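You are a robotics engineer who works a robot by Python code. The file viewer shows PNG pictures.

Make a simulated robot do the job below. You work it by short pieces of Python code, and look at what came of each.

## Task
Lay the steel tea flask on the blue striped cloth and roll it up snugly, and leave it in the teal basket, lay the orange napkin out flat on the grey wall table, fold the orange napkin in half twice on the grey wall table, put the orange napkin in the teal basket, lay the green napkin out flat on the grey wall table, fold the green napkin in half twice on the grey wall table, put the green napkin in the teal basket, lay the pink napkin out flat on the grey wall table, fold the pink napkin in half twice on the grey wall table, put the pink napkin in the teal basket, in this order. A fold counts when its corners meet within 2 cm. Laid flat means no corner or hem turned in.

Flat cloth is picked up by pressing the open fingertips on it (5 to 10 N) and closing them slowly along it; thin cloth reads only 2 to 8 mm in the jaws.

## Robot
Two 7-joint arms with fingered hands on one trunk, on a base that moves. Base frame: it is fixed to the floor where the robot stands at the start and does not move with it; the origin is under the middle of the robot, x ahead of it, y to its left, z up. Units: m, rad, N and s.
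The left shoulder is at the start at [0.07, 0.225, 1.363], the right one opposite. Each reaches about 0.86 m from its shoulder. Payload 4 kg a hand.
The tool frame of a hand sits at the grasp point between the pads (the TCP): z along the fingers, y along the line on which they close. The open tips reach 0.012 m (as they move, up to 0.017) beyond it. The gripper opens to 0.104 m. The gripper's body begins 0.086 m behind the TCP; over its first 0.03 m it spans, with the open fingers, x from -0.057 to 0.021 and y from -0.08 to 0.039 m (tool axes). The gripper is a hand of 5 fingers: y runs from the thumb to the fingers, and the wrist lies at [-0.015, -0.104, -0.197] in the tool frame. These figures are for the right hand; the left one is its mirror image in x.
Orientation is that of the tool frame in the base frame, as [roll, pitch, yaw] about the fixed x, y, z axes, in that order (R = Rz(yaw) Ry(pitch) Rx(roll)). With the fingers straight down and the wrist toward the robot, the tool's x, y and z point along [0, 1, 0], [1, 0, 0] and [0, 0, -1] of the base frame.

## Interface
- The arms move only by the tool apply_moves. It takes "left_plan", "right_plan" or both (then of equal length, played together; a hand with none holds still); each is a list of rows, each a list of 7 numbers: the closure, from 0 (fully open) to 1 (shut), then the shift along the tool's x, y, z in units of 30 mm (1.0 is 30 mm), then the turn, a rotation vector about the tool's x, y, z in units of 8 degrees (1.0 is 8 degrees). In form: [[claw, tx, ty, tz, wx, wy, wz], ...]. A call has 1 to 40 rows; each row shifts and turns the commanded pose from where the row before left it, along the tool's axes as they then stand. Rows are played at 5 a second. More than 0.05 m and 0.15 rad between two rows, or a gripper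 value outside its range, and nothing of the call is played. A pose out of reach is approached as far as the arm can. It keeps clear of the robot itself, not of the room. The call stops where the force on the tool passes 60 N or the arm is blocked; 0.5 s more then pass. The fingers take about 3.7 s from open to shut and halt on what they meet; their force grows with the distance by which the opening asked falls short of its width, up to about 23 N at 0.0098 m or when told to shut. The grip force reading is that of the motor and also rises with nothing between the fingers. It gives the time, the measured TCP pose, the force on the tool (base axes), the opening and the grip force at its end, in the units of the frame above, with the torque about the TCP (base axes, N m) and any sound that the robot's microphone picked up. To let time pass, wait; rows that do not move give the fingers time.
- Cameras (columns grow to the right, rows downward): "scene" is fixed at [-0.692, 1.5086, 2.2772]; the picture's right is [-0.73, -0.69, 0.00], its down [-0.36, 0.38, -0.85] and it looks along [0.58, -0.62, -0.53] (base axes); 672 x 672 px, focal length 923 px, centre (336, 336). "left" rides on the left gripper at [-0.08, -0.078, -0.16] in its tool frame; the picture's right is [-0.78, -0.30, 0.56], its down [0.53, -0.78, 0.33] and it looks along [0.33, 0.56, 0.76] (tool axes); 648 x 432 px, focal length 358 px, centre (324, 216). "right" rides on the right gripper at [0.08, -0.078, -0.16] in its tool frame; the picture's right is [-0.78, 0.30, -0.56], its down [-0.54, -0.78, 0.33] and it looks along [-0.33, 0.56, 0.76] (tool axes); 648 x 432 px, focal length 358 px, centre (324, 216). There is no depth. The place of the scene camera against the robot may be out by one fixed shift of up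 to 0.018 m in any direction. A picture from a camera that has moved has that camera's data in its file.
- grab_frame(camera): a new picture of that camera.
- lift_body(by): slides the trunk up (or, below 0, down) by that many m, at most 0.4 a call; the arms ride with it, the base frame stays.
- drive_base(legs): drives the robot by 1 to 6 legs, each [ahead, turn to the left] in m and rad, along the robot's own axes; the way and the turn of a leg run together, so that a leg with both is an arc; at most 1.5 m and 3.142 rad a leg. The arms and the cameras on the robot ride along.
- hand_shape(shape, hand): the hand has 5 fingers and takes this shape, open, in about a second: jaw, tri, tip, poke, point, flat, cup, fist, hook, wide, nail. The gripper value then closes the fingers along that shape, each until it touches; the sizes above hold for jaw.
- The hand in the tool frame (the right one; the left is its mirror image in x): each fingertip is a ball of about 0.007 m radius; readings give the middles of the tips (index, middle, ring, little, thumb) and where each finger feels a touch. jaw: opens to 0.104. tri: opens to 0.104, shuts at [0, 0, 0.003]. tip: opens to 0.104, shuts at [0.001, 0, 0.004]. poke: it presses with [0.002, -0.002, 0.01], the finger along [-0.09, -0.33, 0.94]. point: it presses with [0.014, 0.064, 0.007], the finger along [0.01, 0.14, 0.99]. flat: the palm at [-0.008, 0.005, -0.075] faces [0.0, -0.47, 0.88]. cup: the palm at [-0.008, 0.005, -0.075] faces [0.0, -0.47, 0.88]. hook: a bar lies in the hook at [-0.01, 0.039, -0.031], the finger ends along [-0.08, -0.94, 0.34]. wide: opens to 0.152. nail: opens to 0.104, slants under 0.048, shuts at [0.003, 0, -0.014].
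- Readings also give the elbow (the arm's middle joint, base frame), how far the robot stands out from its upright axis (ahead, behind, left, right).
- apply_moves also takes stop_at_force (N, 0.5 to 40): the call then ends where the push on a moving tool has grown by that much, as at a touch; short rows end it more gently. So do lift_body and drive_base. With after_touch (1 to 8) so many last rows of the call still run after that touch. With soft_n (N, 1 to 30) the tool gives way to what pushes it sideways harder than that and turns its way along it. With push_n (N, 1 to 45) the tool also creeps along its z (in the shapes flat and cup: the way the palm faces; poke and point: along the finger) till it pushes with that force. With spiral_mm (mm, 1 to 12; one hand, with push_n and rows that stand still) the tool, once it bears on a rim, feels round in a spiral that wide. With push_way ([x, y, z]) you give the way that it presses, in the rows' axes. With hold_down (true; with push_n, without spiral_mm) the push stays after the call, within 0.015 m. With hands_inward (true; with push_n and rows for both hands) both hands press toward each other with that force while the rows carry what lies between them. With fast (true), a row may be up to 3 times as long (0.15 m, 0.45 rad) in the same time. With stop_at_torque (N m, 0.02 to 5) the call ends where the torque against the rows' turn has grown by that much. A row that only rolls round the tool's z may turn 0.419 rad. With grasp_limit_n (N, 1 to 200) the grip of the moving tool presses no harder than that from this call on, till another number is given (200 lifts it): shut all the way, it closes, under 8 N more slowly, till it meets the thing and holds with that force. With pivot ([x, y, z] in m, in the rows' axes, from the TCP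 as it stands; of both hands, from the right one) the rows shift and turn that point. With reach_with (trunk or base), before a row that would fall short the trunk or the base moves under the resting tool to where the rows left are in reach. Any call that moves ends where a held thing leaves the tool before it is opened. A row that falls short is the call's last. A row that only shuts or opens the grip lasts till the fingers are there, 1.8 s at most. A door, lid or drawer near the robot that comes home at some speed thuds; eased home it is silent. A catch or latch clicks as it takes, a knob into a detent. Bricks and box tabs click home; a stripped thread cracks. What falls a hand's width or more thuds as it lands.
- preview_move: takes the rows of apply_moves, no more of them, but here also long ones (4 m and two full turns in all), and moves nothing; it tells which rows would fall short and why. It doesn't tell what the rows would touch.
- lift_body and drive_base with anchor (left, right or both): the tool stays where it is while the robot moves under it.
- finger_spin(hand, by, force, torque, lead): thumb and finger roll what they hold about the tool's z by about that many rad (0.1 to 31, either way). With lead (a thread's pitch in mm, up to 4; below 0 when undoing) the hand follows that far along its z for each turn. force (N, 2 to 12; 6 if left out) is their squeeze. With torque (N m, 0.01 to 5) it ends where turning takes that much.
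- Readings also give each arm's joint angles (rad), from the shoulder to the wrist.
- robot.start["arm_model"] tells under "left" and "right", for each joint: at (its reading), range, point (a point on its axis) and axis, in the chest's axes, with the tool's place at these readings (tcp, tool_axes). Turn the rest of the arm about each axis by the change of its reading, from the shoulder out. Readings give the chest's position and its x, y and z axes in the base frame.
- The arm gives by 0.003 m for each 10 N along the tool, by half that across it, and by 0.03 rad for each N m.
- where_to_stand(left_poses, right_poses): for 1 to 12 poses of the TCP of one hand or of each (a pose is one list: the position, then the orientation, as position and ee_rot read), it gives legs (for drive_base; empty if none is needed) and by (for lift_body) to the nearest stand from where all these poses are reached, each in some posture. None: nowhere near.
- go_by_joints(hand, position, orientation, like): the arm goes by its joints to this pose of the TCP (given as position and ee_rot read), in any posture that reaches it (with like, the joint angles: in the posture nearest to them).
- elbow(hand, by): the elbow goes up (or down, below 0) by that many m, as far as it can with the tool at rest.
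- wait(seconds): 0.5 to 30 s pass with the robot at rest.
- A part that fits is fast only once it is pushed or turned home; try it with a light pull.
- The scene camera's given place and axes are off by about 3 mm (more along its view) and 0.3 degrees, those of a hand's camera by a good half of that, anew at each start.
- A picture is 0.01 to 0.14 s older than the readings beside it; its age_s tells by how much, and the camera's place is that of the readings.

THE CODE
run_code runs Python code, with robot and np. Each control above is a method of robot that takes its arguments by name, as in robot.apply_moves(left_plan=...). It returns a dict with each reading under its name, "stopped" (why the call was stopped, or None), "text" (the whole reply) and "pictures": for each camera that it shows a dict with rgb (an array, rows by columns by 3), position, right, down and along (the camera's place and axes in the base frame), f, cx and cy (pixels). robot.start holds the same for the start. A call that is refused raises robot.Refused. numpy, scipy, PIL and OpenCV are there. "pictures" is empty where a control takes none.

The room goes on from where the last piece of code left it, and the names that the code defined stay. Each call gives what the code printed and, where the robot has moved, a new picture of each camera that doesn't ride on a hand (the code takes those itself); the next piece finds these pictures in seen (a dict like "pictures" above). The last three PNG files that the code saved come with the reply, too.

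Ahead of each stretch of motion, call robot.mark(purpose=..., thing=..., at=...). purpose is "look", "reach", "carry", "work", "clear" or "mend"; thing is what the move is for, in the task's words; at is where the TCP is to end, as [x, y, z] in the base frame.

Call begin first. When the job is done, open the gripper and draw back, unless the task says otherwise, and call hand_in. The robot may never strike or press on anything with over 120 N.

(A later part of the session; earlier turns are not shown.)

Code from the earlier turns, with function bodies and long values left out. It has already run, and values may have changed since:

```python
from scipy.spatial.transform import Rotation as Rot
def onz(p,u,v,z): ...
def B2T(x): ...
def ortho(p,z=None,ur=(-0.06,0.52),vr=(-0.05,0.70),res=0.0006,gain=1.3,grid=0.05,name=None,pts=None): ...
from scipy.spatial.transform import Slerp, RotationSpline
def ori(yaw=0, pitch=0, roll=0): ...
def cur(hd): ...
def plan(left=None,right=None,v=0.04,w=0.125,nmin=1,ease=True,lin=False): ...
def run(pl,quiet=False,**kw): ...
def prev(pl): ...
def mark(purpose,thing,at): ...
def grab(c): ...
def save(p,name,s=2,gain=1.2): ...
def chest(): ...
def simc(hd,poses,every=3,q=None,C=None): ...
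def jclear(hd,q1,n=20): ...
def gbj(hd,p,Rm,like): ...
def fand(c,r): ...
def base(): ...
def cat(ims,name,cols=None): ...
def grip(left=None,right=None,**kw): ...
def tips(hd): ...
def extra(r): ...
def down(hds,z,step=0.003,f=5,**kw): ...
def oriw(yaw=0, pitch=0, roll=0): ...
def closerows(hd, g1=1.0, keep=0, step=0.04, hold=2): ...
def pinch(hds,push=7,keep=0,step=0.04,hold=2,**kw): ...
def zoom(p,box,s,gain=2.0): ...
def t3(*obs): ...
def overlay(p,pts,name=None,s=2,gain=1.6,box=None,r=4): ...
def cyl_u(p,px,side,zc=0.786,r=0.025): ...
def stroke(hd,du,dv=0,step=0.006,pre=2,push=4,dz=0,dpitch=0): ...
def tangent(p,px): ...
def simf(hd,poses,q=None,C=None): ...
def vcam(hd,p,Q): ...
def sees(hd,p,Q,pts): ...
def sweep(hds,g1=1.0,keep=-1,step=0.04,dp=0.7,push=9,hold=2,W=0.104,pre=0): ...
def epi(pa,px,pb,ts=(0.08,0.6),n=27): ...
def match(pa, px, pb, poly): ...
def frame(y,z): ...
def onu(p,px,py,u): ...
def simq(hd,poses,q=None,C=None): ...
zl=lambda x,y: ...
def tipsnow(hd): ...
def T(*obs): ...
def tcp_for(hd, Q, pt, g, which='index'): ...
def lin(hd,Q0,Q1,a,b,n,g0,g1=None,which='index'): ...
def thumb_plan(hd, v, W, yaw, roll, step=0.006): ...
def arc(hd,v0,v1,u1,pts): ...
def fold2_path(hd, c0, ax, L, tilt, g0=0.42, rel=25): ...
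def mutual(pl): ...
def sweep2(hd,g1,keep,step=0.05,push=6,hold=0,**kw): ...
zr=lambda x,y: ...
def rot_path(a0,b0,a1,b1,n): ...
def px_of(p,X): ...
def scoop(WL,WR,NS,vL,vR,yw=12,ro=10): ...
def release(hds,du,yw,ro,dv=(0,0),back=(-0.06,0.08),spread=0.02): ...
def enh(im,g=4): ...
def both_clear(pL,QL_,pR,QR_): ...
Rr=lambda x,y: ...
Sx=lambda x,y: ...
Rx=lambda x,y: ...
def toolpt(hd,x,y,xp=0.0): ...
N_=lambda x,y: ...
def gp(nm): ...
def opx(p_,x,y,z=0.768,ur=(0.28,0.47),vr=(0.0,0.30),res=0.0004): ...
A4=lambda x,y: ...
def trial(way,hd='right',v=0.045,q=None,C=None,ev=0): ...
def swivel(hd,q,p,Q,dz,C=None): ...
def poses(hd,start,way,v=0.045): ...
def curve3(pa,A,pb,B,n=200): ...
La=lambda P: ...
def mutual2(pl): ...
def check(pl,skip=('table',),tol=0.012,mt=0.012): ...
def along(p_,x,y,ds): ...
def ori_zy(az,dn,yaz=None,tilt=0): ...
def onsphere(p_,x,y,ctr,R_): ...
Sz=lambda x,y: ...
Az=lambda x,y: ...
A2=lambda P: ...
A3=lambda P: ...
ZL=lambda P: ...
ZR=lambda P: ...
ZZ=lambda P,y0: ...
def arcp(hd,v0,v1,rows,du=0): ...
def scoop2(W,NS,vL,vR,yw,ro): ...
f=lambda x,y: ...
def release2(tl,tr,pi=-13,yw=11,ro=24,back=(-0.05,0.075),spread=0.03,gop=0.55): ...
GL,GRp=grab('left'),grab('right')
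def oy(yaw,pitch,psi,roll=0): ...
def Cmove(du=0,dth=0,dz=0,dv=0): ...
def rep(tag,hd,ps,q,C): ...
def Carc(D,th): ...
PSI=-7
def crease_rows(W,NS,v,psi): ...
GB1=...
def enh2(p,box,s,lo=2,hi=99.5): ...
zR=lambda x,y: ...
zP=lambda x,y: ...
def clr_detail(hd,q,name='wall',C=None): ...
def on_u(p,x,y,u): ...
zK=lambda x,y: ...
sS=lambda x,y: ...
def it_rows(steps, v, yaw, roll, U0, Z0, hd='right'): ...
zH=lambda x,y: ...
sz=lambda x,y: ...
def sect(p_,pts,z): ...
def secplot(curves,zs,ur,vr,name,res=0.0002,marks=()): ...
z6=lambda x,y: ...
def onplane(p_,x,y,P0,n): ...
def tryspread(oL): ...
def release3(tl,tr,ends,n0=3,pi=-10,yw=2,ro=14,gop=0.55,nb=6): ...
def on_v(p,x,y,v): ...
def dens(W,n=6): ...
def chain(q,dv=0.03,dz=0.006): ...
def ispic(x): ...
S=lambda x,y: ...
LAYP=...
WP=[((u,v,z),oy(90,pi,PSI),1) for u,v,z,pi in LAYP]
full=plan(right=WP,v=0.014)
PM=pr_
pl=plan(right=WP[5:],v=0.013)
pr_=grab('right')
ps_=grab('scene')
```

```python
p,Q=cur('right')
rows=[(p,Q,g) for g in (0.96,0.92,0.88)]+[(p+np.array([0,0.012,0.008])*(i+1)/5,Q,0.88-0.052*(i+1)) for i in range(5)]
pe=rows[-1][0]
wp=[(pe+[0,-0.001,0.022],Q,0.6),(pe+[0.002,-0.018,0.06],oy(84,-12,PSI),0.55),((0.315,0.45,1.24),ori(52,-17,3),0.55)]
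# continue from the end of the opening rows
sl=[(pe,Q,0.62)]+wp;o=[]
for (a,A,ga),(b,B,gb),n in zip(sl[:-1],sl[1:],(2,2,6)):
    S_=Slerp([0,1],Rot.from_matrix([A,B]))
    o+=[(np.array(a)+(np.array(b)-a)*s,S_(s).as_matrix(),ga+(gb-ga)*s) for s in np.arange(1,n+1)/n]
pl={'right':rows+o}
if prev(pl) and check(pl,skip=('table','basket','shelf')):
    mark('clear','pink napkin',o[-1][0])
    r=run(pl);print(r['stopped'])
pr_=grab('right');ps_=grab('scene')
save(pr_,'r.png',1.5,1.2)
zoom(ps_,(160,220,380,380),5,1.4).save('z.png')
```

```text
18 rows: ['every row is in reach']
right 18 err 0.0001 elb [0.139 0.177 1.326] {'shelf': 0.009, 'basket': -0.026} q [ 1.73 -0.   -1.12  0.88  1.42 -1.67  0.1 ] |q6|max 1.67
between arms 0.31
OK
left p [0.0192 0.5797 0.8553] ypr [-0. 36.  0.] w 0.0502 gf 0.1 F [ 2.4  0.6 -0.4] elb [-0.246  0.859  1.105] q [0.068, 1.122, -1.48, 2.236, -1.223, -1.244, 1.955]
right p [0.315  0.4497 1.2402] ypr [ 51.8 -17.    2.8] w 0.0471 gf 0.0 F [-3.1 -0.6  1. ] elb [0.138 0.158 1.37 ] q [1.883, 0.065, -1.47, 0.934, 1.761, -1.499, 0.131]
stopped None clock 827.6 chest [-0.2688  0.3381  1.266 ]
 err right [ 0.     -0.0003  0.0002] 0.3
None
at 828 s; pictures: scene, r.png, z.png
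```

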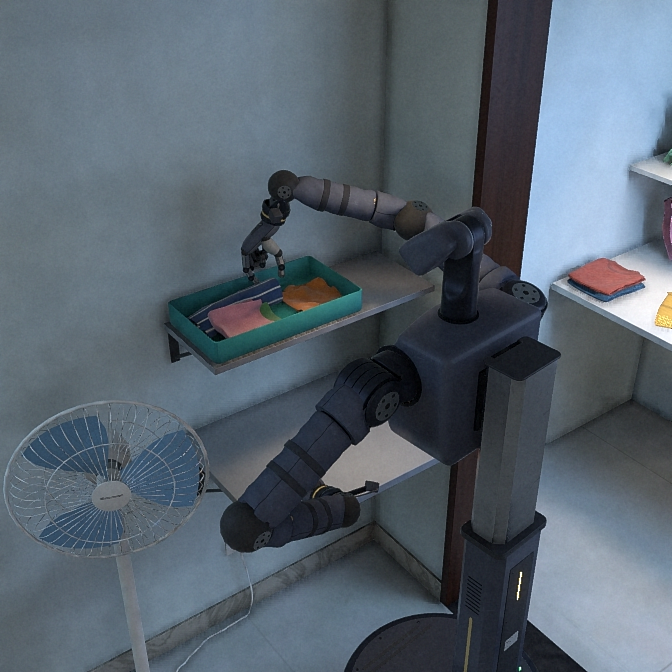

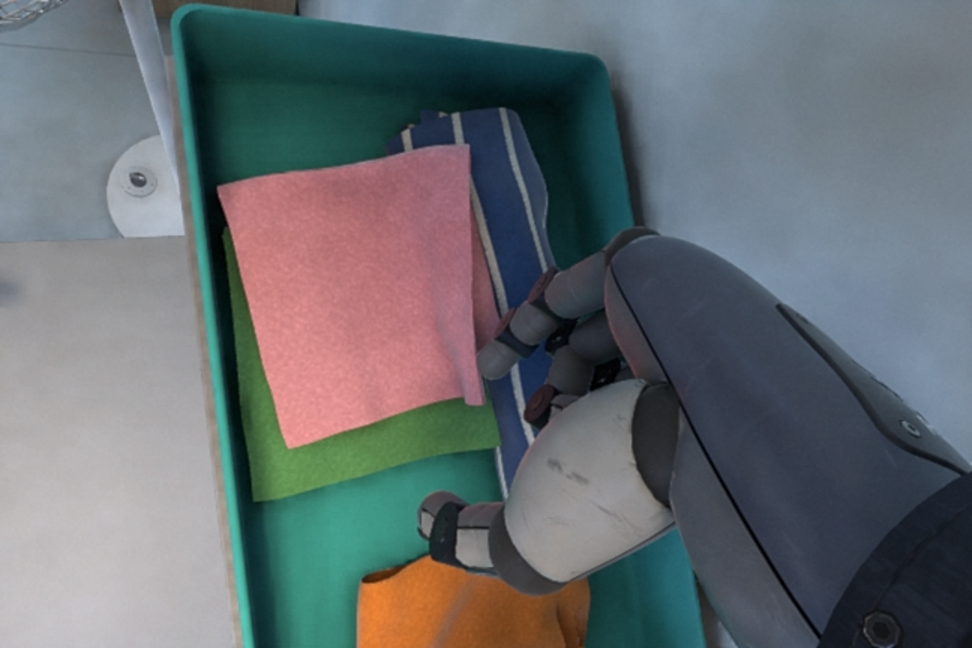

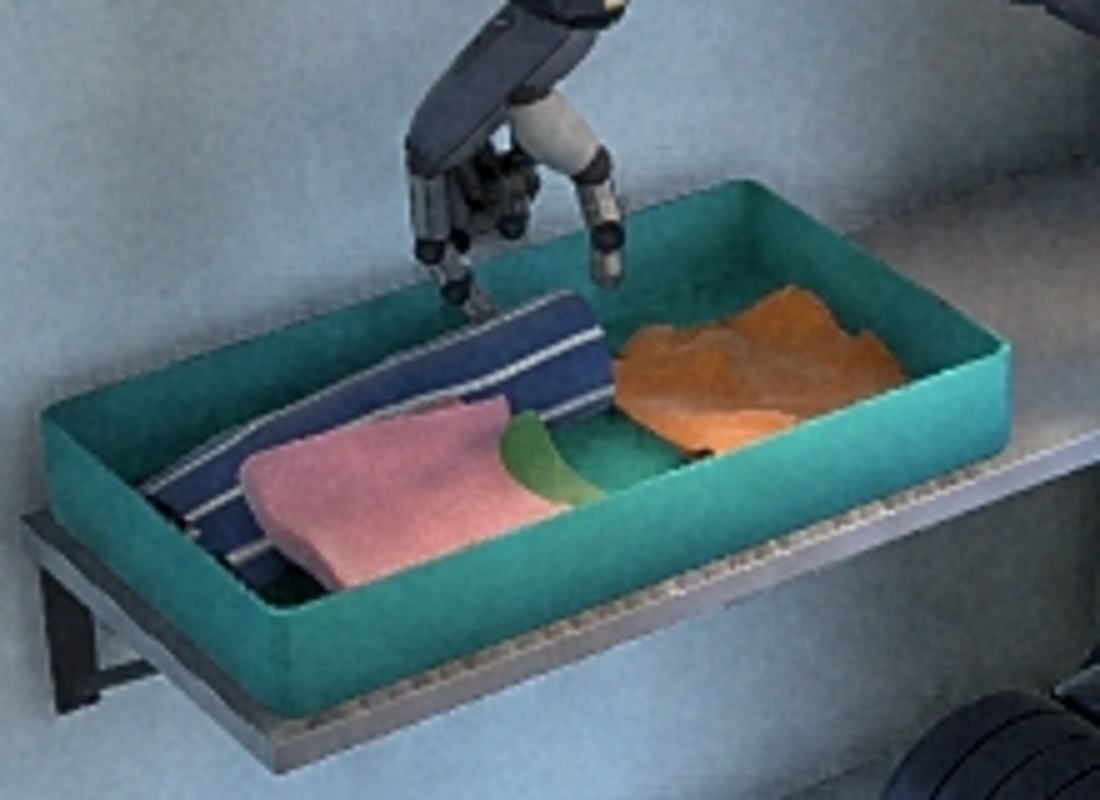

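```python
PF=pr_
for z in (1.119,1.122,1.126):
    a=B2T(onz(pr_,*f(288,448),z));print(z,'corner',a.round(4),[ (B2T(onz(pr_,*f(218,186),zz)).round(4),np.linalg.norm((B2T(onz(pr_,*f(218,186),zz))-a)[:2]).round(4)) for zz in (1.122,1.13)])
S2=lambda x,y:(ps_,160+x/5,220+y/5)
print('top far hem end',T(S2(508,400),(pr_,*f(483,404))))
print('far crease end',T(S2(243,468),(pr_,*f(469,145))))
print('green far hem end',T(S2(530,412),(pr_,*f(499,446))))
cat([zoom(pr_,(130,80,350,345),4,1.3),zoom(pr_,(285,180,355,300),8.8,1.3)],'z.png',2)
```

```text
1.119 corner [0.2584 0.4412 1.119 ] [(array([0.2396, 0.5792, 1.122 ]), np.float64(0.1392)), (array([0.2397, 0.5763, 1.13  ]), np.float64(0.1364))]
1.122 corner [0.2582 0.4416 1.122 ] [(array([0.2396, 0.5792, 1.122 ]), np.float64(0.1389)), (array([0.2397, 0.5763, 1.13  ]), np.float64(0.1361))]
1.126 corner [0.258 0.442 1.126] [(array([0.2396, 0.5792, 1.122 ]), np.float64(0.1385)), (array([0.2397, 0.5763, 1.13  ]), np.float64(0.1356))]
top far hem end (array([0.3481, 0.449 , 1.1686]), array([0.0012, 0.0012]))
far crease end (array([0.3619, 0.5854, 1.17  ]), array([0.0008, 0.0008]))
green far hem end (array([0.3654, 0.4243, 1.1452]), array([0.0008, 0.0008]))
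at 828 s; pictures: z.png
```

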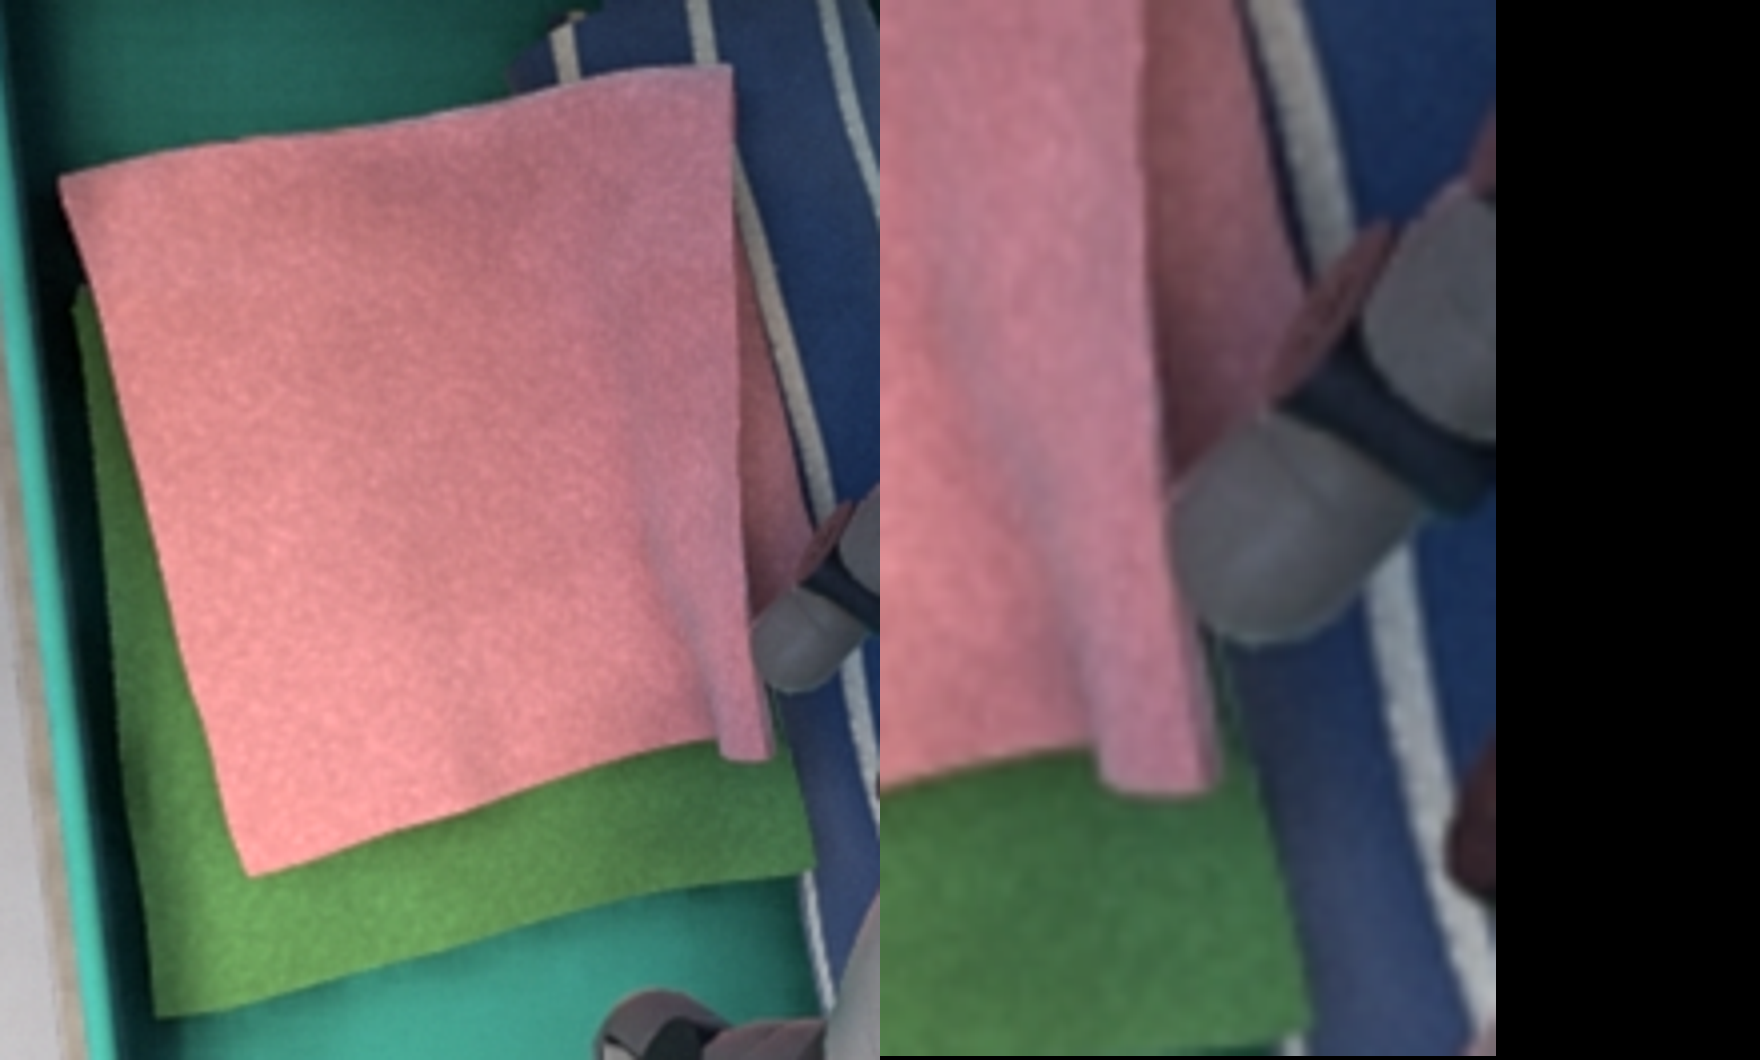

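```python
ims=[grab('scene') for _ in range(8)]
avg=dict(ims[0]);avg['rgb']=np.mean([i['rgb'] for i in ims],0).astype(np.uint8)
zoom(avg,(200,280,300,345),12,1.5).save('z.png')
for x,y in ((497,318),(485,255),(474,210)):
    print([B2T(onz(pr_,*f(x,y),z)).round(4) for z in (1.15,1.16,1.17)])
print([B2T(onz(avg,160+455/5,220+398/5,z)).round(4) for z in (1.15,1.16,1.17)])
```

```text
[array([0.3726, 0.4939, 1.15  ]), array([0.3678, 0.4931, 1.16  ]), array([0.3629, 0.4923, 1.17  ])]
[array([0.3709, 0.5299, 1.15  ]), array([0.366 , 0.5278, 1.16  ]), array([0.3612, 0.5256, 1.17  ])]
[array([0.3681, 0.5559, 1.15  ]), array([0.3634, 0.5528, 1.16  ]), array([0.3587, 0.5497, 1.17  ])]
[array([0.3923, 0.4518, 1.15  ]), array([0.377 , 0.4606, 1.16  ]), array([0.3616, 0.4694, 1.17  ])]
at 828 s; pictures: z.png
```

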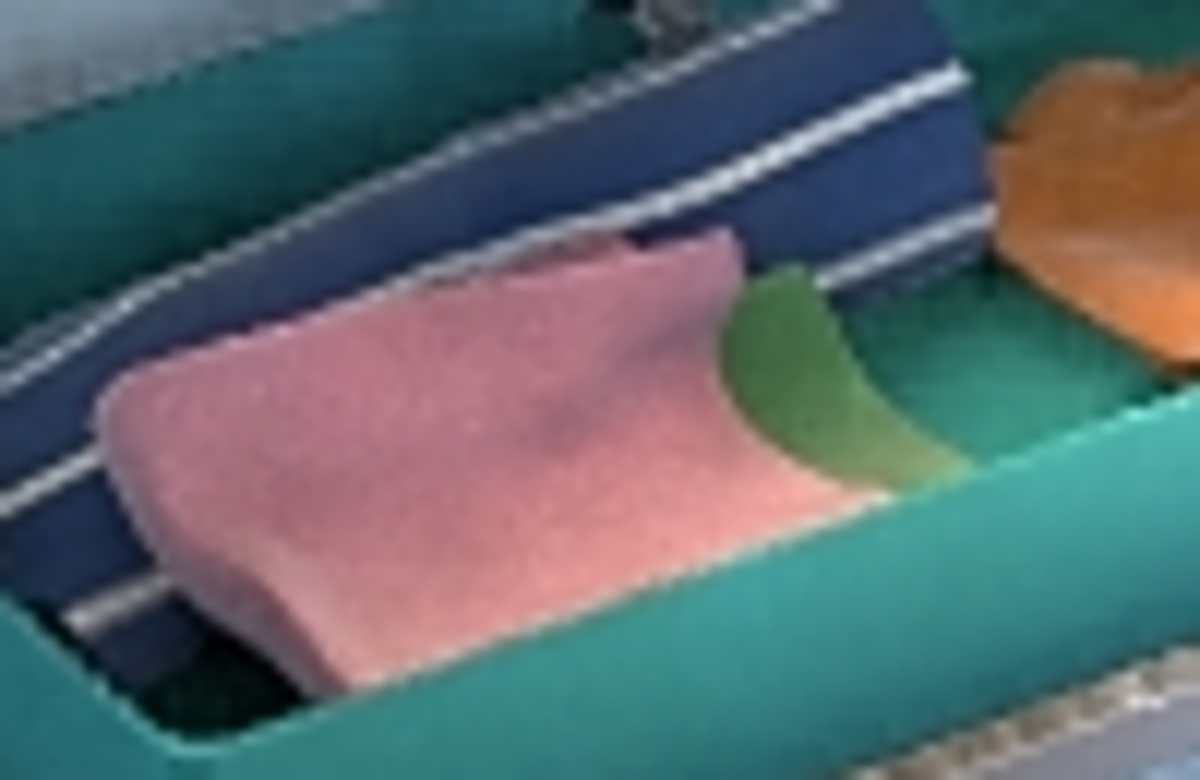

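```python
Qm=ori(50,-10,3);g=0.55
pA=tcp_for('right',Qm,(0.321,0.462,1.168),g)
pl=plan(right=[(tcp_for('right',Qm,(0.321,0.464,1.195),g),Qm,g),(pA,Qm,g)],v=0.018)
pB=tcp_for('right',Qm,(0.3535,0.4665,1.163),g)
pl2={'right':[(pA+(pB-pA)*(i+1)/7,Qm,g) for i in range(7)]}
if prev({'right':pl['right']+pl2['right']}) and check({'right':pl['right']+pl2['right']},skip=('table','basket','shelf')):
    mark('mend','pink napkin',pB)
    r=run(pl,True);print(r['stopped'],tips('right')[[0,4]])
    pa=grab('right')
    r=run(pl2,stop_at_force=5);print(r['stopped'],tips('right')[[0,4]])
    pr_=grab('right');ps_=grab('scene')
    save(pa,'l.png',1.5,1.2);save(pr_,'r.png',1.5,1.2)
    zoom(ps_,(160,220,380,380),5,1.4).save('z.png')
```

```text
12 rows: ['every row is in reach']
right 12 err 0.0001 elb [0.143 0.118 1.329] {'back': 0.042, 'shelf': 0.039, 'basket': -0.012} q [ 1.76  0.18 -1.51  1.11  1.66 -1.27  0.2 ] |q6|max 1.46
between arms 0.365
OK
None [[0.3202 0.463  1.1672]
 [0.2817 0.4162 1.1785]]
left p [0.0191 0.5801 0.8552] ypr [ 0.1 36.   0. ] w 0.0502 gf 0.0 F [ 2.7  0.2 -0.1] elb [-0.246  0.859  1.105] q [0.068, 1.122, -1.48, 2.238, -1.223, -1.244, 1.953]
right p [0.3343 0.4438 1.1718] ypr [50.1 -9.9  3. ] w 0.0471 gf 0.1 F [-0.4  0.1 -2.3] elb [0.151 0.113 1.329] q [1.761, 0.204, -1.506, 1.161, 1.649, -1.265, 0.23]
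stopped None clock 830.7 chest [-0.2687  0.3387  1.2656]
 err right [-0.0007  0.0001 -0.    ] 0.2
None [[0.3522 0.4665 1.1629]
 [0.3138 0.4196 1.1738]]
at 831 s; pictures: scene, l.png, r.png, z.png
```

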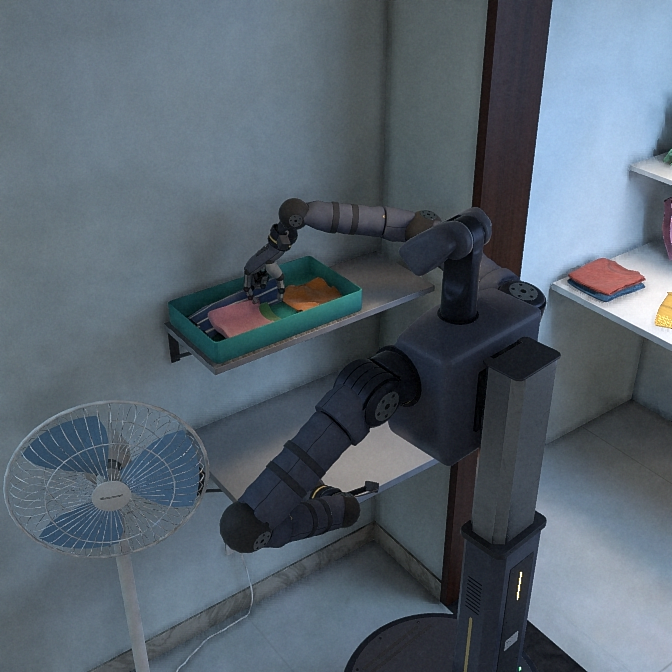

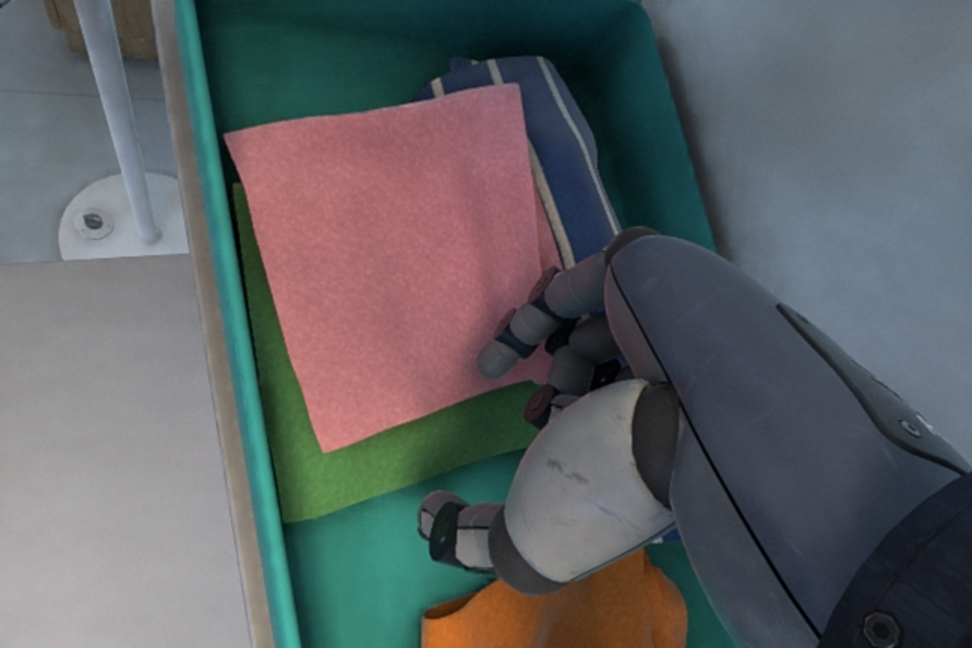

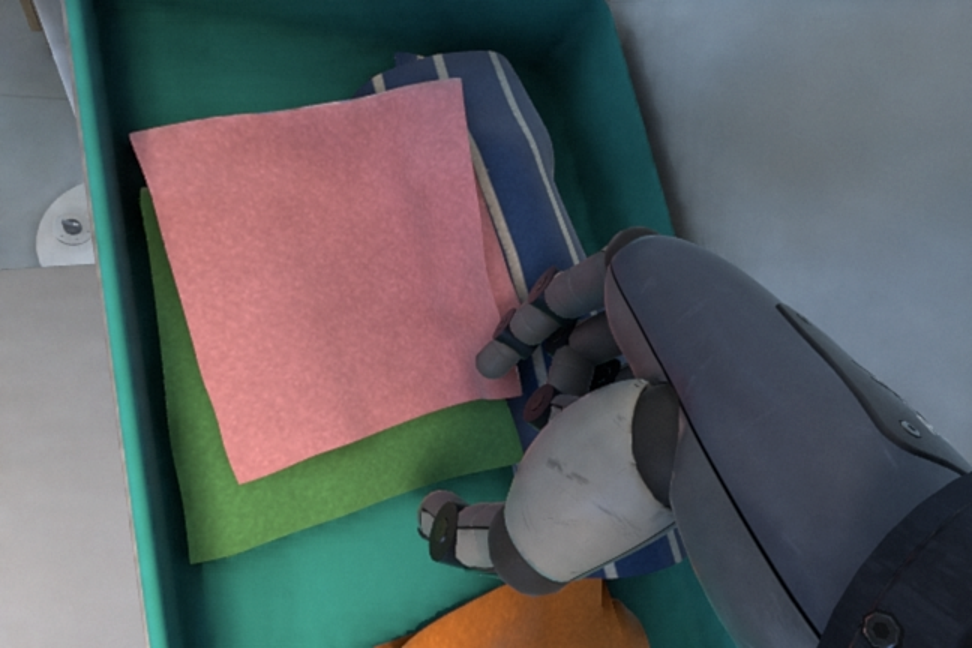

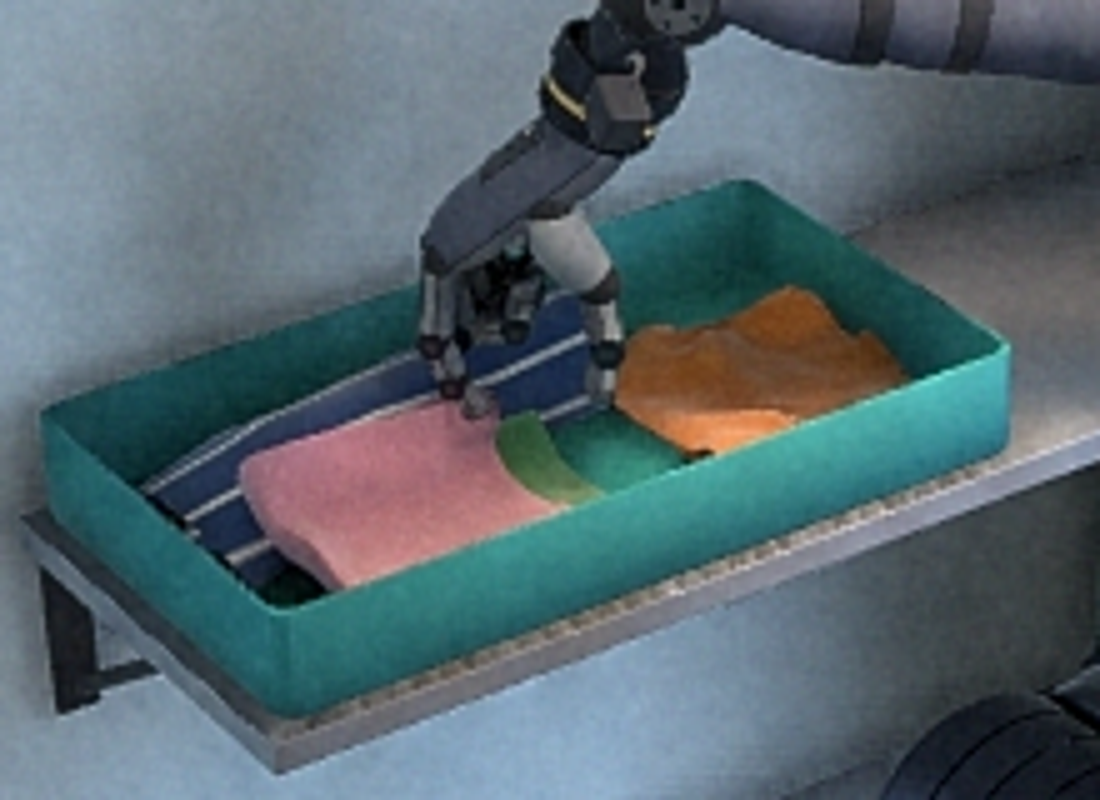

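```python
p,Q=cur('right')
pl=plan(right=[(p+[-0.014,-0.002,0.016],Q,0.55),(p+[-0.024,-0.010,0.05],ori(50,-13,3),0.4),((0.312,0.415,1.262),ori(48,-17,3),0.15)],v=0.012)
if prev(pl) and check(pl,skip=('table','basket','shelf')):
    mark('clear','pink napkin',pl['right'][-1][0])
    r=run(pl);print(r['stopped'])
pr_=grab('right');ps_=grab('scene')
save(pr_,'r.png',1.5,1.2)
zoom(ps_,(160,220,380,380),5,1.4).save('z.png')
```

```text
10 rows: ['every row is in reach']
right 10 err 0.0002 elb [0.129 0.129 1.379] {'back': 0.047, 'shelf': 0.043, 'basket': -0.012} q [ 1.91  0.15 -1.46  0.98  1.77 -1.54  0.17] |q6|max 1.54
between arms 0.379
OK
left p [0.0192 0.5799 0.8552] ypr [-0. 36.  0.] w 0.0502 gf 0.2 F [ 1.5 -0.1 -1.4] elb [-0.246  0.859  1.106] q [0.066, 1.121, -1.48, 2.234, -1.223, -1.244, 1.955]
right p [0.3126 0.4142 1.2627] ypr [ 47.8 -16.9   3. ] w 0.0864 gf 0.0 F [-1.3 -1.6 -2.5] elb [0.137 0.123 1.381] q [1.92, 0.168, -1.461, 1.033, 1.77, -1.532, 0.204]
stopped None clock 833.2 chest [-0.2687  0.3386  1.2664]
 err right [ 0.0006 -0.0008  0.0007] 0.2
None
at 833 s; pictures: scene, r.png, z.png
```

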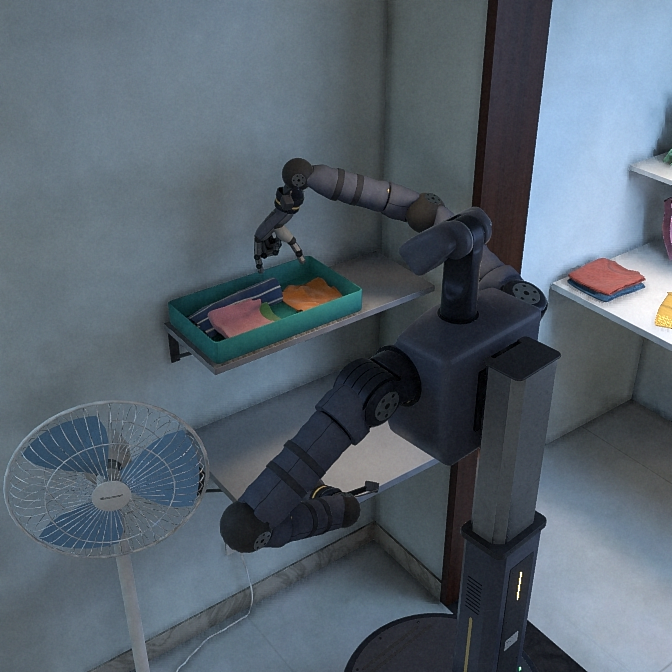

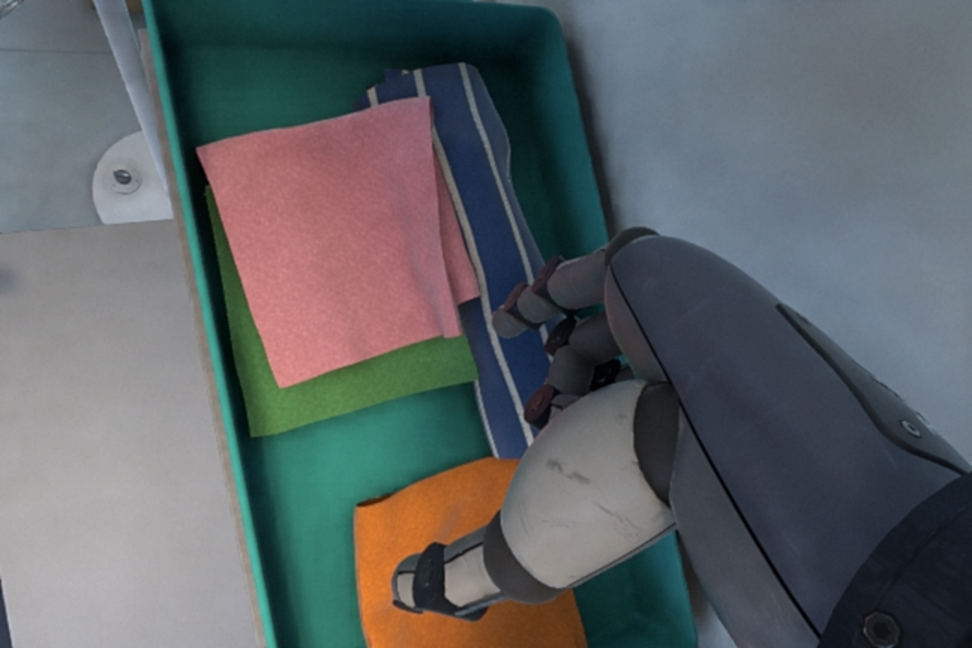

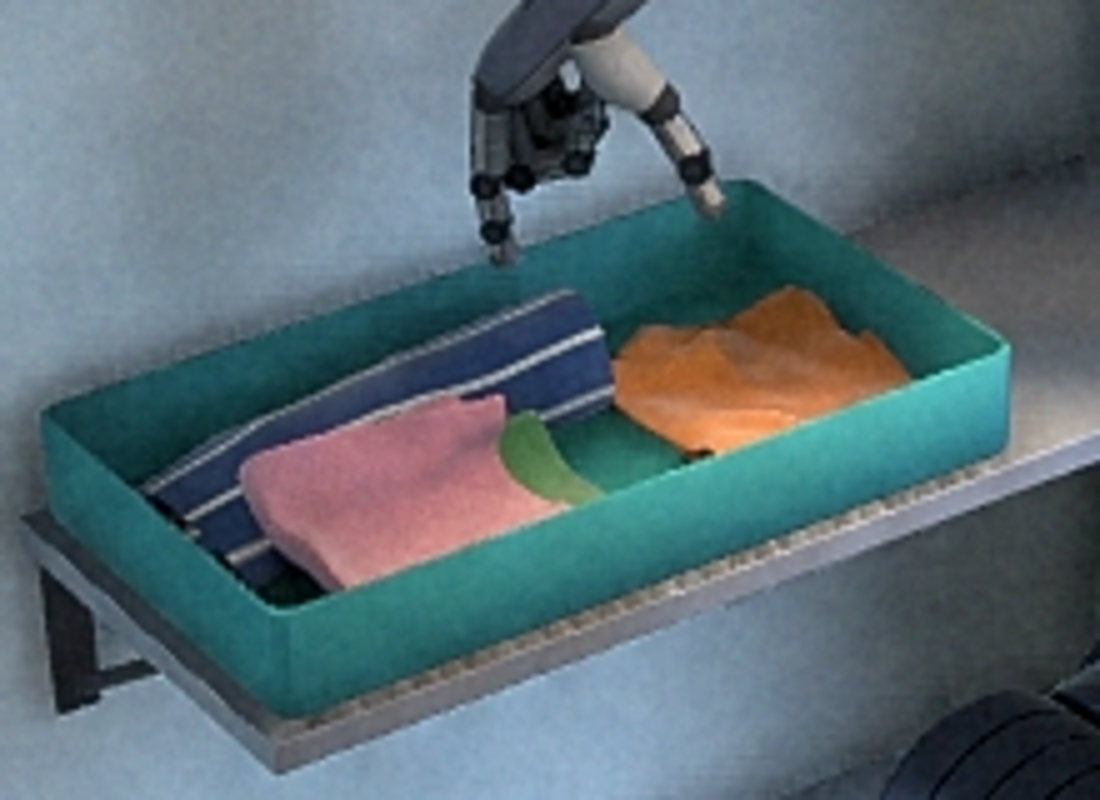

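```python
PG=pr_
zoom(pr_,(270,170,340,250),11,1.4).save('a.png')
ims=[grab('scene') for _ in range(8)]
avg=dict(ims[0]);avg['rgb']=np.mean([i['rgb'] for i in ims],0).astype(np.uint8)
zoom(avg,(200,280,300,345),12,1.5).save('z.png')
S2=lambda x,y:(avg,160+x/5,220+y/5)
print('top end',T(S2(503,394),(pr_,*f(461,336))))
print('bottom end',T(S2(452,394),(pr_,*f(480,297))))
print('far crease',T(S2(243,468),(pr_,*f(430,96))), T((PF,*f(469,145)),(pr_,*f(430,96)),(pa,*f(518,83))))
print('near crease',T((PF,*f(218,186)),(pr_,*f(196,148)),(pa,*f(223,134))))
print('corner',T((PF,*f(288,448)),(pr_,*f(280,388)),(pa,*f(324,453))))
```

```text
top end (array([0.3507, 0.4488, 1.1704]), array([0., 0.]))
bottom end (array([0.367 , 0.4681, 1.1694]), array([0.0002, 0.0002]))
far crease (array([0.3625, 0.5854, 1.1699]), array([0.0005, 0.0005])) (array([0.3621, 0.5851, 1.1691]), array([0.0005, 0.0003, 0.0003]))
near crease (array([0.2397, 0.5767, 1.1285]), array([0.0002, 0.0002, 0.0002]))
corner (array([0.2583, 0.4413, 1.1231]), array([0.0004, 0.0001, 0.0003]))
at 833 s; pictures: a.png, z.png
```

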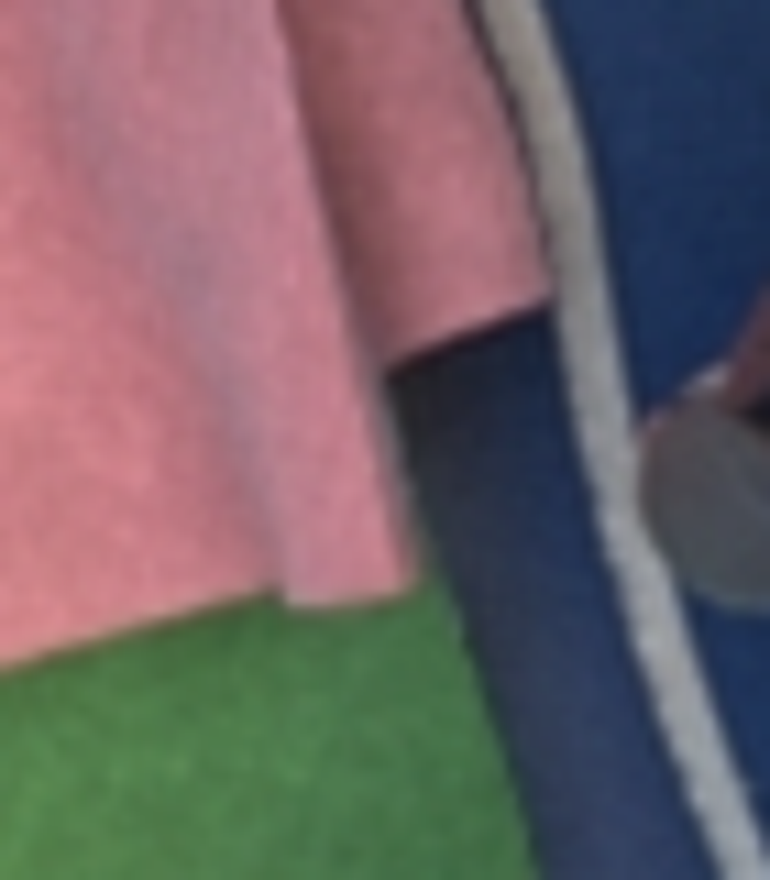

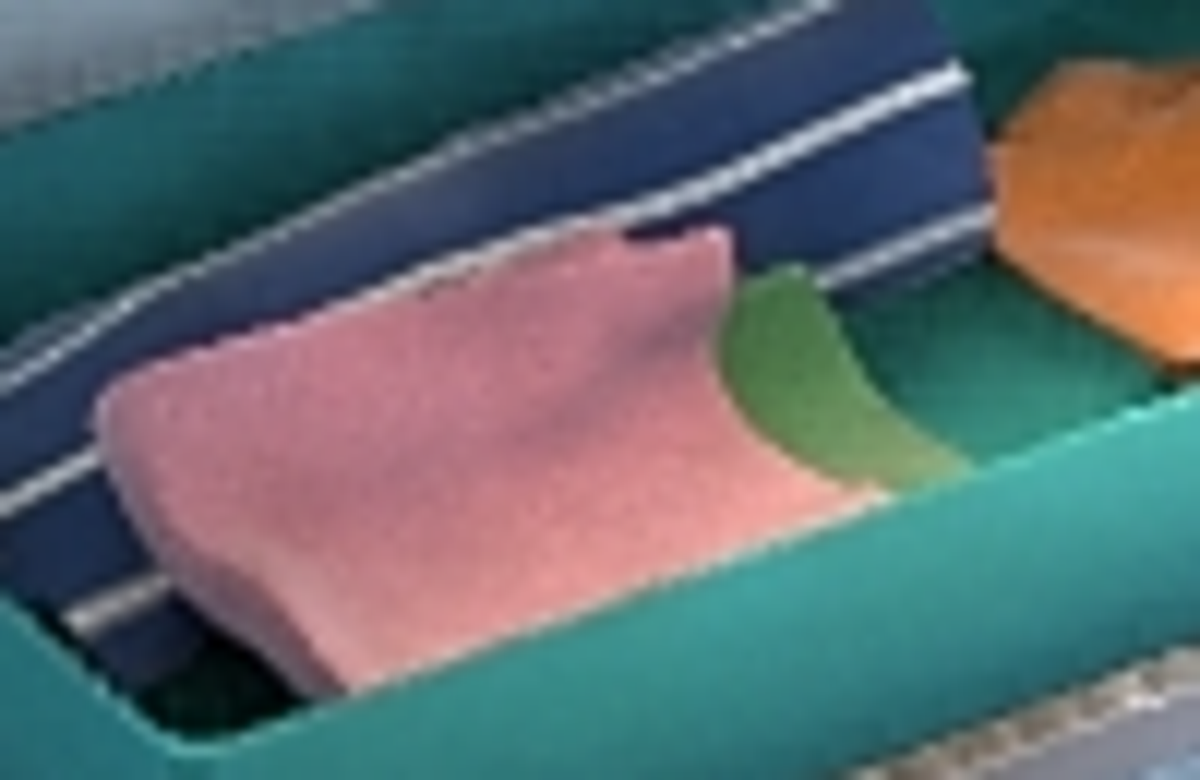

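```python
a=ortho(GRp,0.766,(0.07,0.29),(0.26,0.48),0.0003,1.3,0.02)
b=ortho(GB1,1.119,(0.20,0.42),(0.38,0.60),0.0003,1.6,0.02)
cat([a,b],'o.png',2)
cat([zoom(PM,(30,360,160,432),7,2.2),zoom(pa,(160,290,290,362),7,2.0),zoom(GB1,(140,290,270,362),7,2.0),zoom(PG,(140,230,270,302),7,2.0)],'z.png',2)
print('green corner',T((PF,*f(253,501)),(PG,*f(250,437)),(pa,*f(284,523))))
print('green near crease',B2T(onz(PM,*f(272,300),1.121)).round(4))
```

```text
green corner (array([0.2393, 0.4192, 1.1235]), array([0.0003, 0.0004, 0.0003]))
green near crease [0.2444 0.5583 1.121 ]
at 833 s; pictures: o.png, z.png
```

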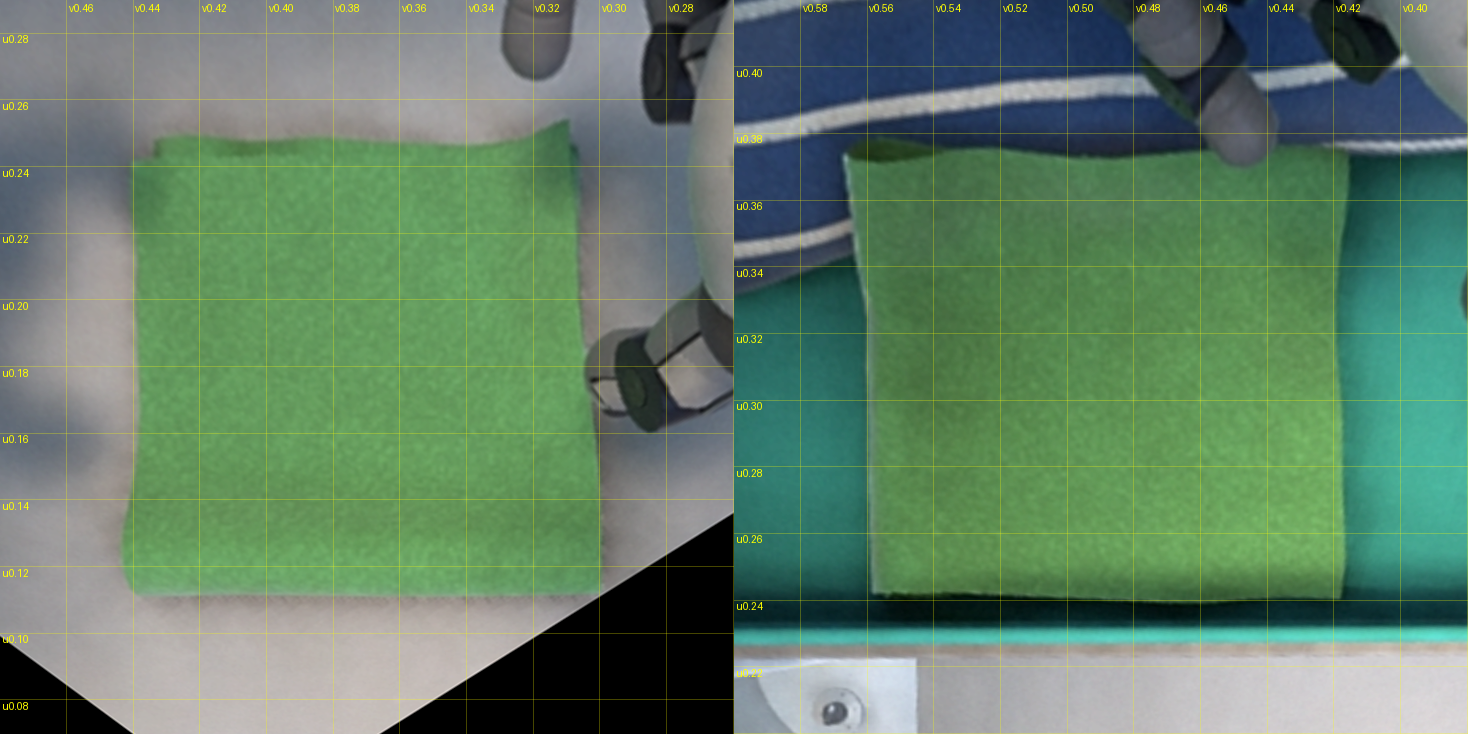

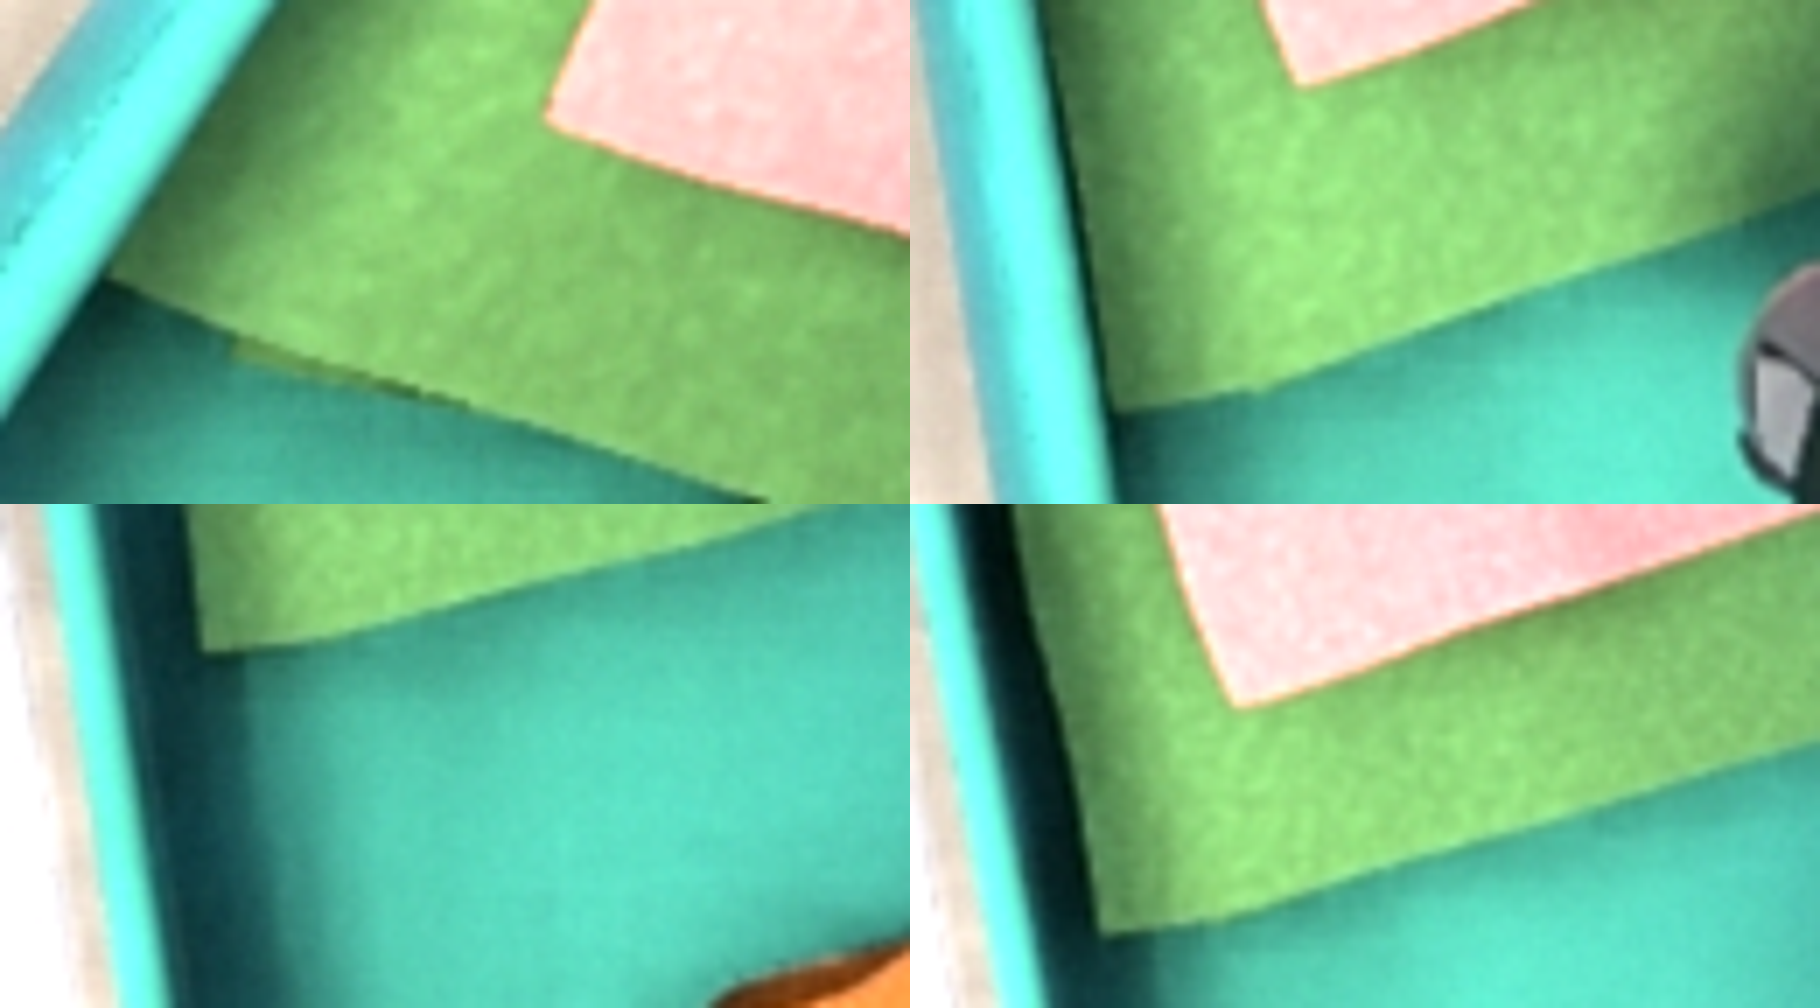

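```python
Qm=ori(76,-10,0);g=0.55
pA=tcp_for('right',Qm,(0.288,0.463,1.142),g)
pl=plan(right=[(tcp_for('right',Qm,(0.296,0.458,1.195),g),ori(68,-12,1),g),(pA,Qm,g)],v=0.016)
pts=[(0.288,0.464,1.138),(0.288,0.465,1.134),(0.288,0.466,1.131),(0.288,0.467,1.1285)]+[(0.288,0.467+0.002*(i+1),1.1285) for i in range(5)]
pl2={'right':[(tcp_for('right',Qm,x,g),Qm,g) for x in pts]}
al={'right':pl['right']+pl2['right']}
print('thumb',pA+Qm@[0,-0.0304,0.0036])
if prev(al) and check(al,skip=('table','basket','shelf')):
    mark('mend','pink napkin',pl2['right'][-1][0])
    r=run(pl,True);print(r['stopped'],tips('right')[[0,4]])
    pb=grab('right')
    r=run(pl2,stop_at_force=6);print(r['stopped'],tips('right')[[0,4]])
    pr_=grab('right');ps_=grab('scene')
    save(pr_,'r.png',1.5,1.2)
    cat([ortho(x,1.123,(0.22,0.38),(0.40,0.61),0.0003,1.3,0.02) for x in (pb,pr_)],'o.png',2)
    zoom(ps_,(160,220,380,380),5,1.4).save('z.png')
```

```text
thumb [0.2735 0.4049 1.1526]
18 rows: ['every row is in reach']
right 18 err 0.0001 elb [0.147 0.101 1.301] {'wall': 0.054, 'shelf': 0.005, 'basket': -0.032} q [ 1.67  0.24 -1.46  1.3   1.7  -1.26 -0.14] |q6|max 1.52
between arms 0.307
OK
None [[0.2879 0.4629 1.141 ]
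 [0.2735 0.4042 1.1537]]
left p [0.0191 0.5802 0.8552] ypr [ 0.1 36.   0. ] w 0.0502 gf 0.0 F [ 2.1 -0.2 -1.4] elb [-0.246  0.859  1.106] q [0.068, 1.122, -1.48, 2.236, -1.223, -1.244, 1.955]
right p [0.2804 0.4485 1.1373] ypr [ 76.  -10.1  -0.1] w 0.0464 gf 0.0 F [0.9 0.2 1.4] elb [0.154 0.098 1.299] q [1.665, 0.25, -1.45, 1.346, 1.677, -1.264, -0.108]
stopped None clock 837.5 chest [-0.2688  0.3388  1.2662]
 err right [-0.0005 -0.     -0.    ] 0.2
None [[0.2879 0.4766 1.1277]
 [0.2731 0.418  1.1408]]
at 838 s; pictures: scene, r.png, o.png, z.png
```

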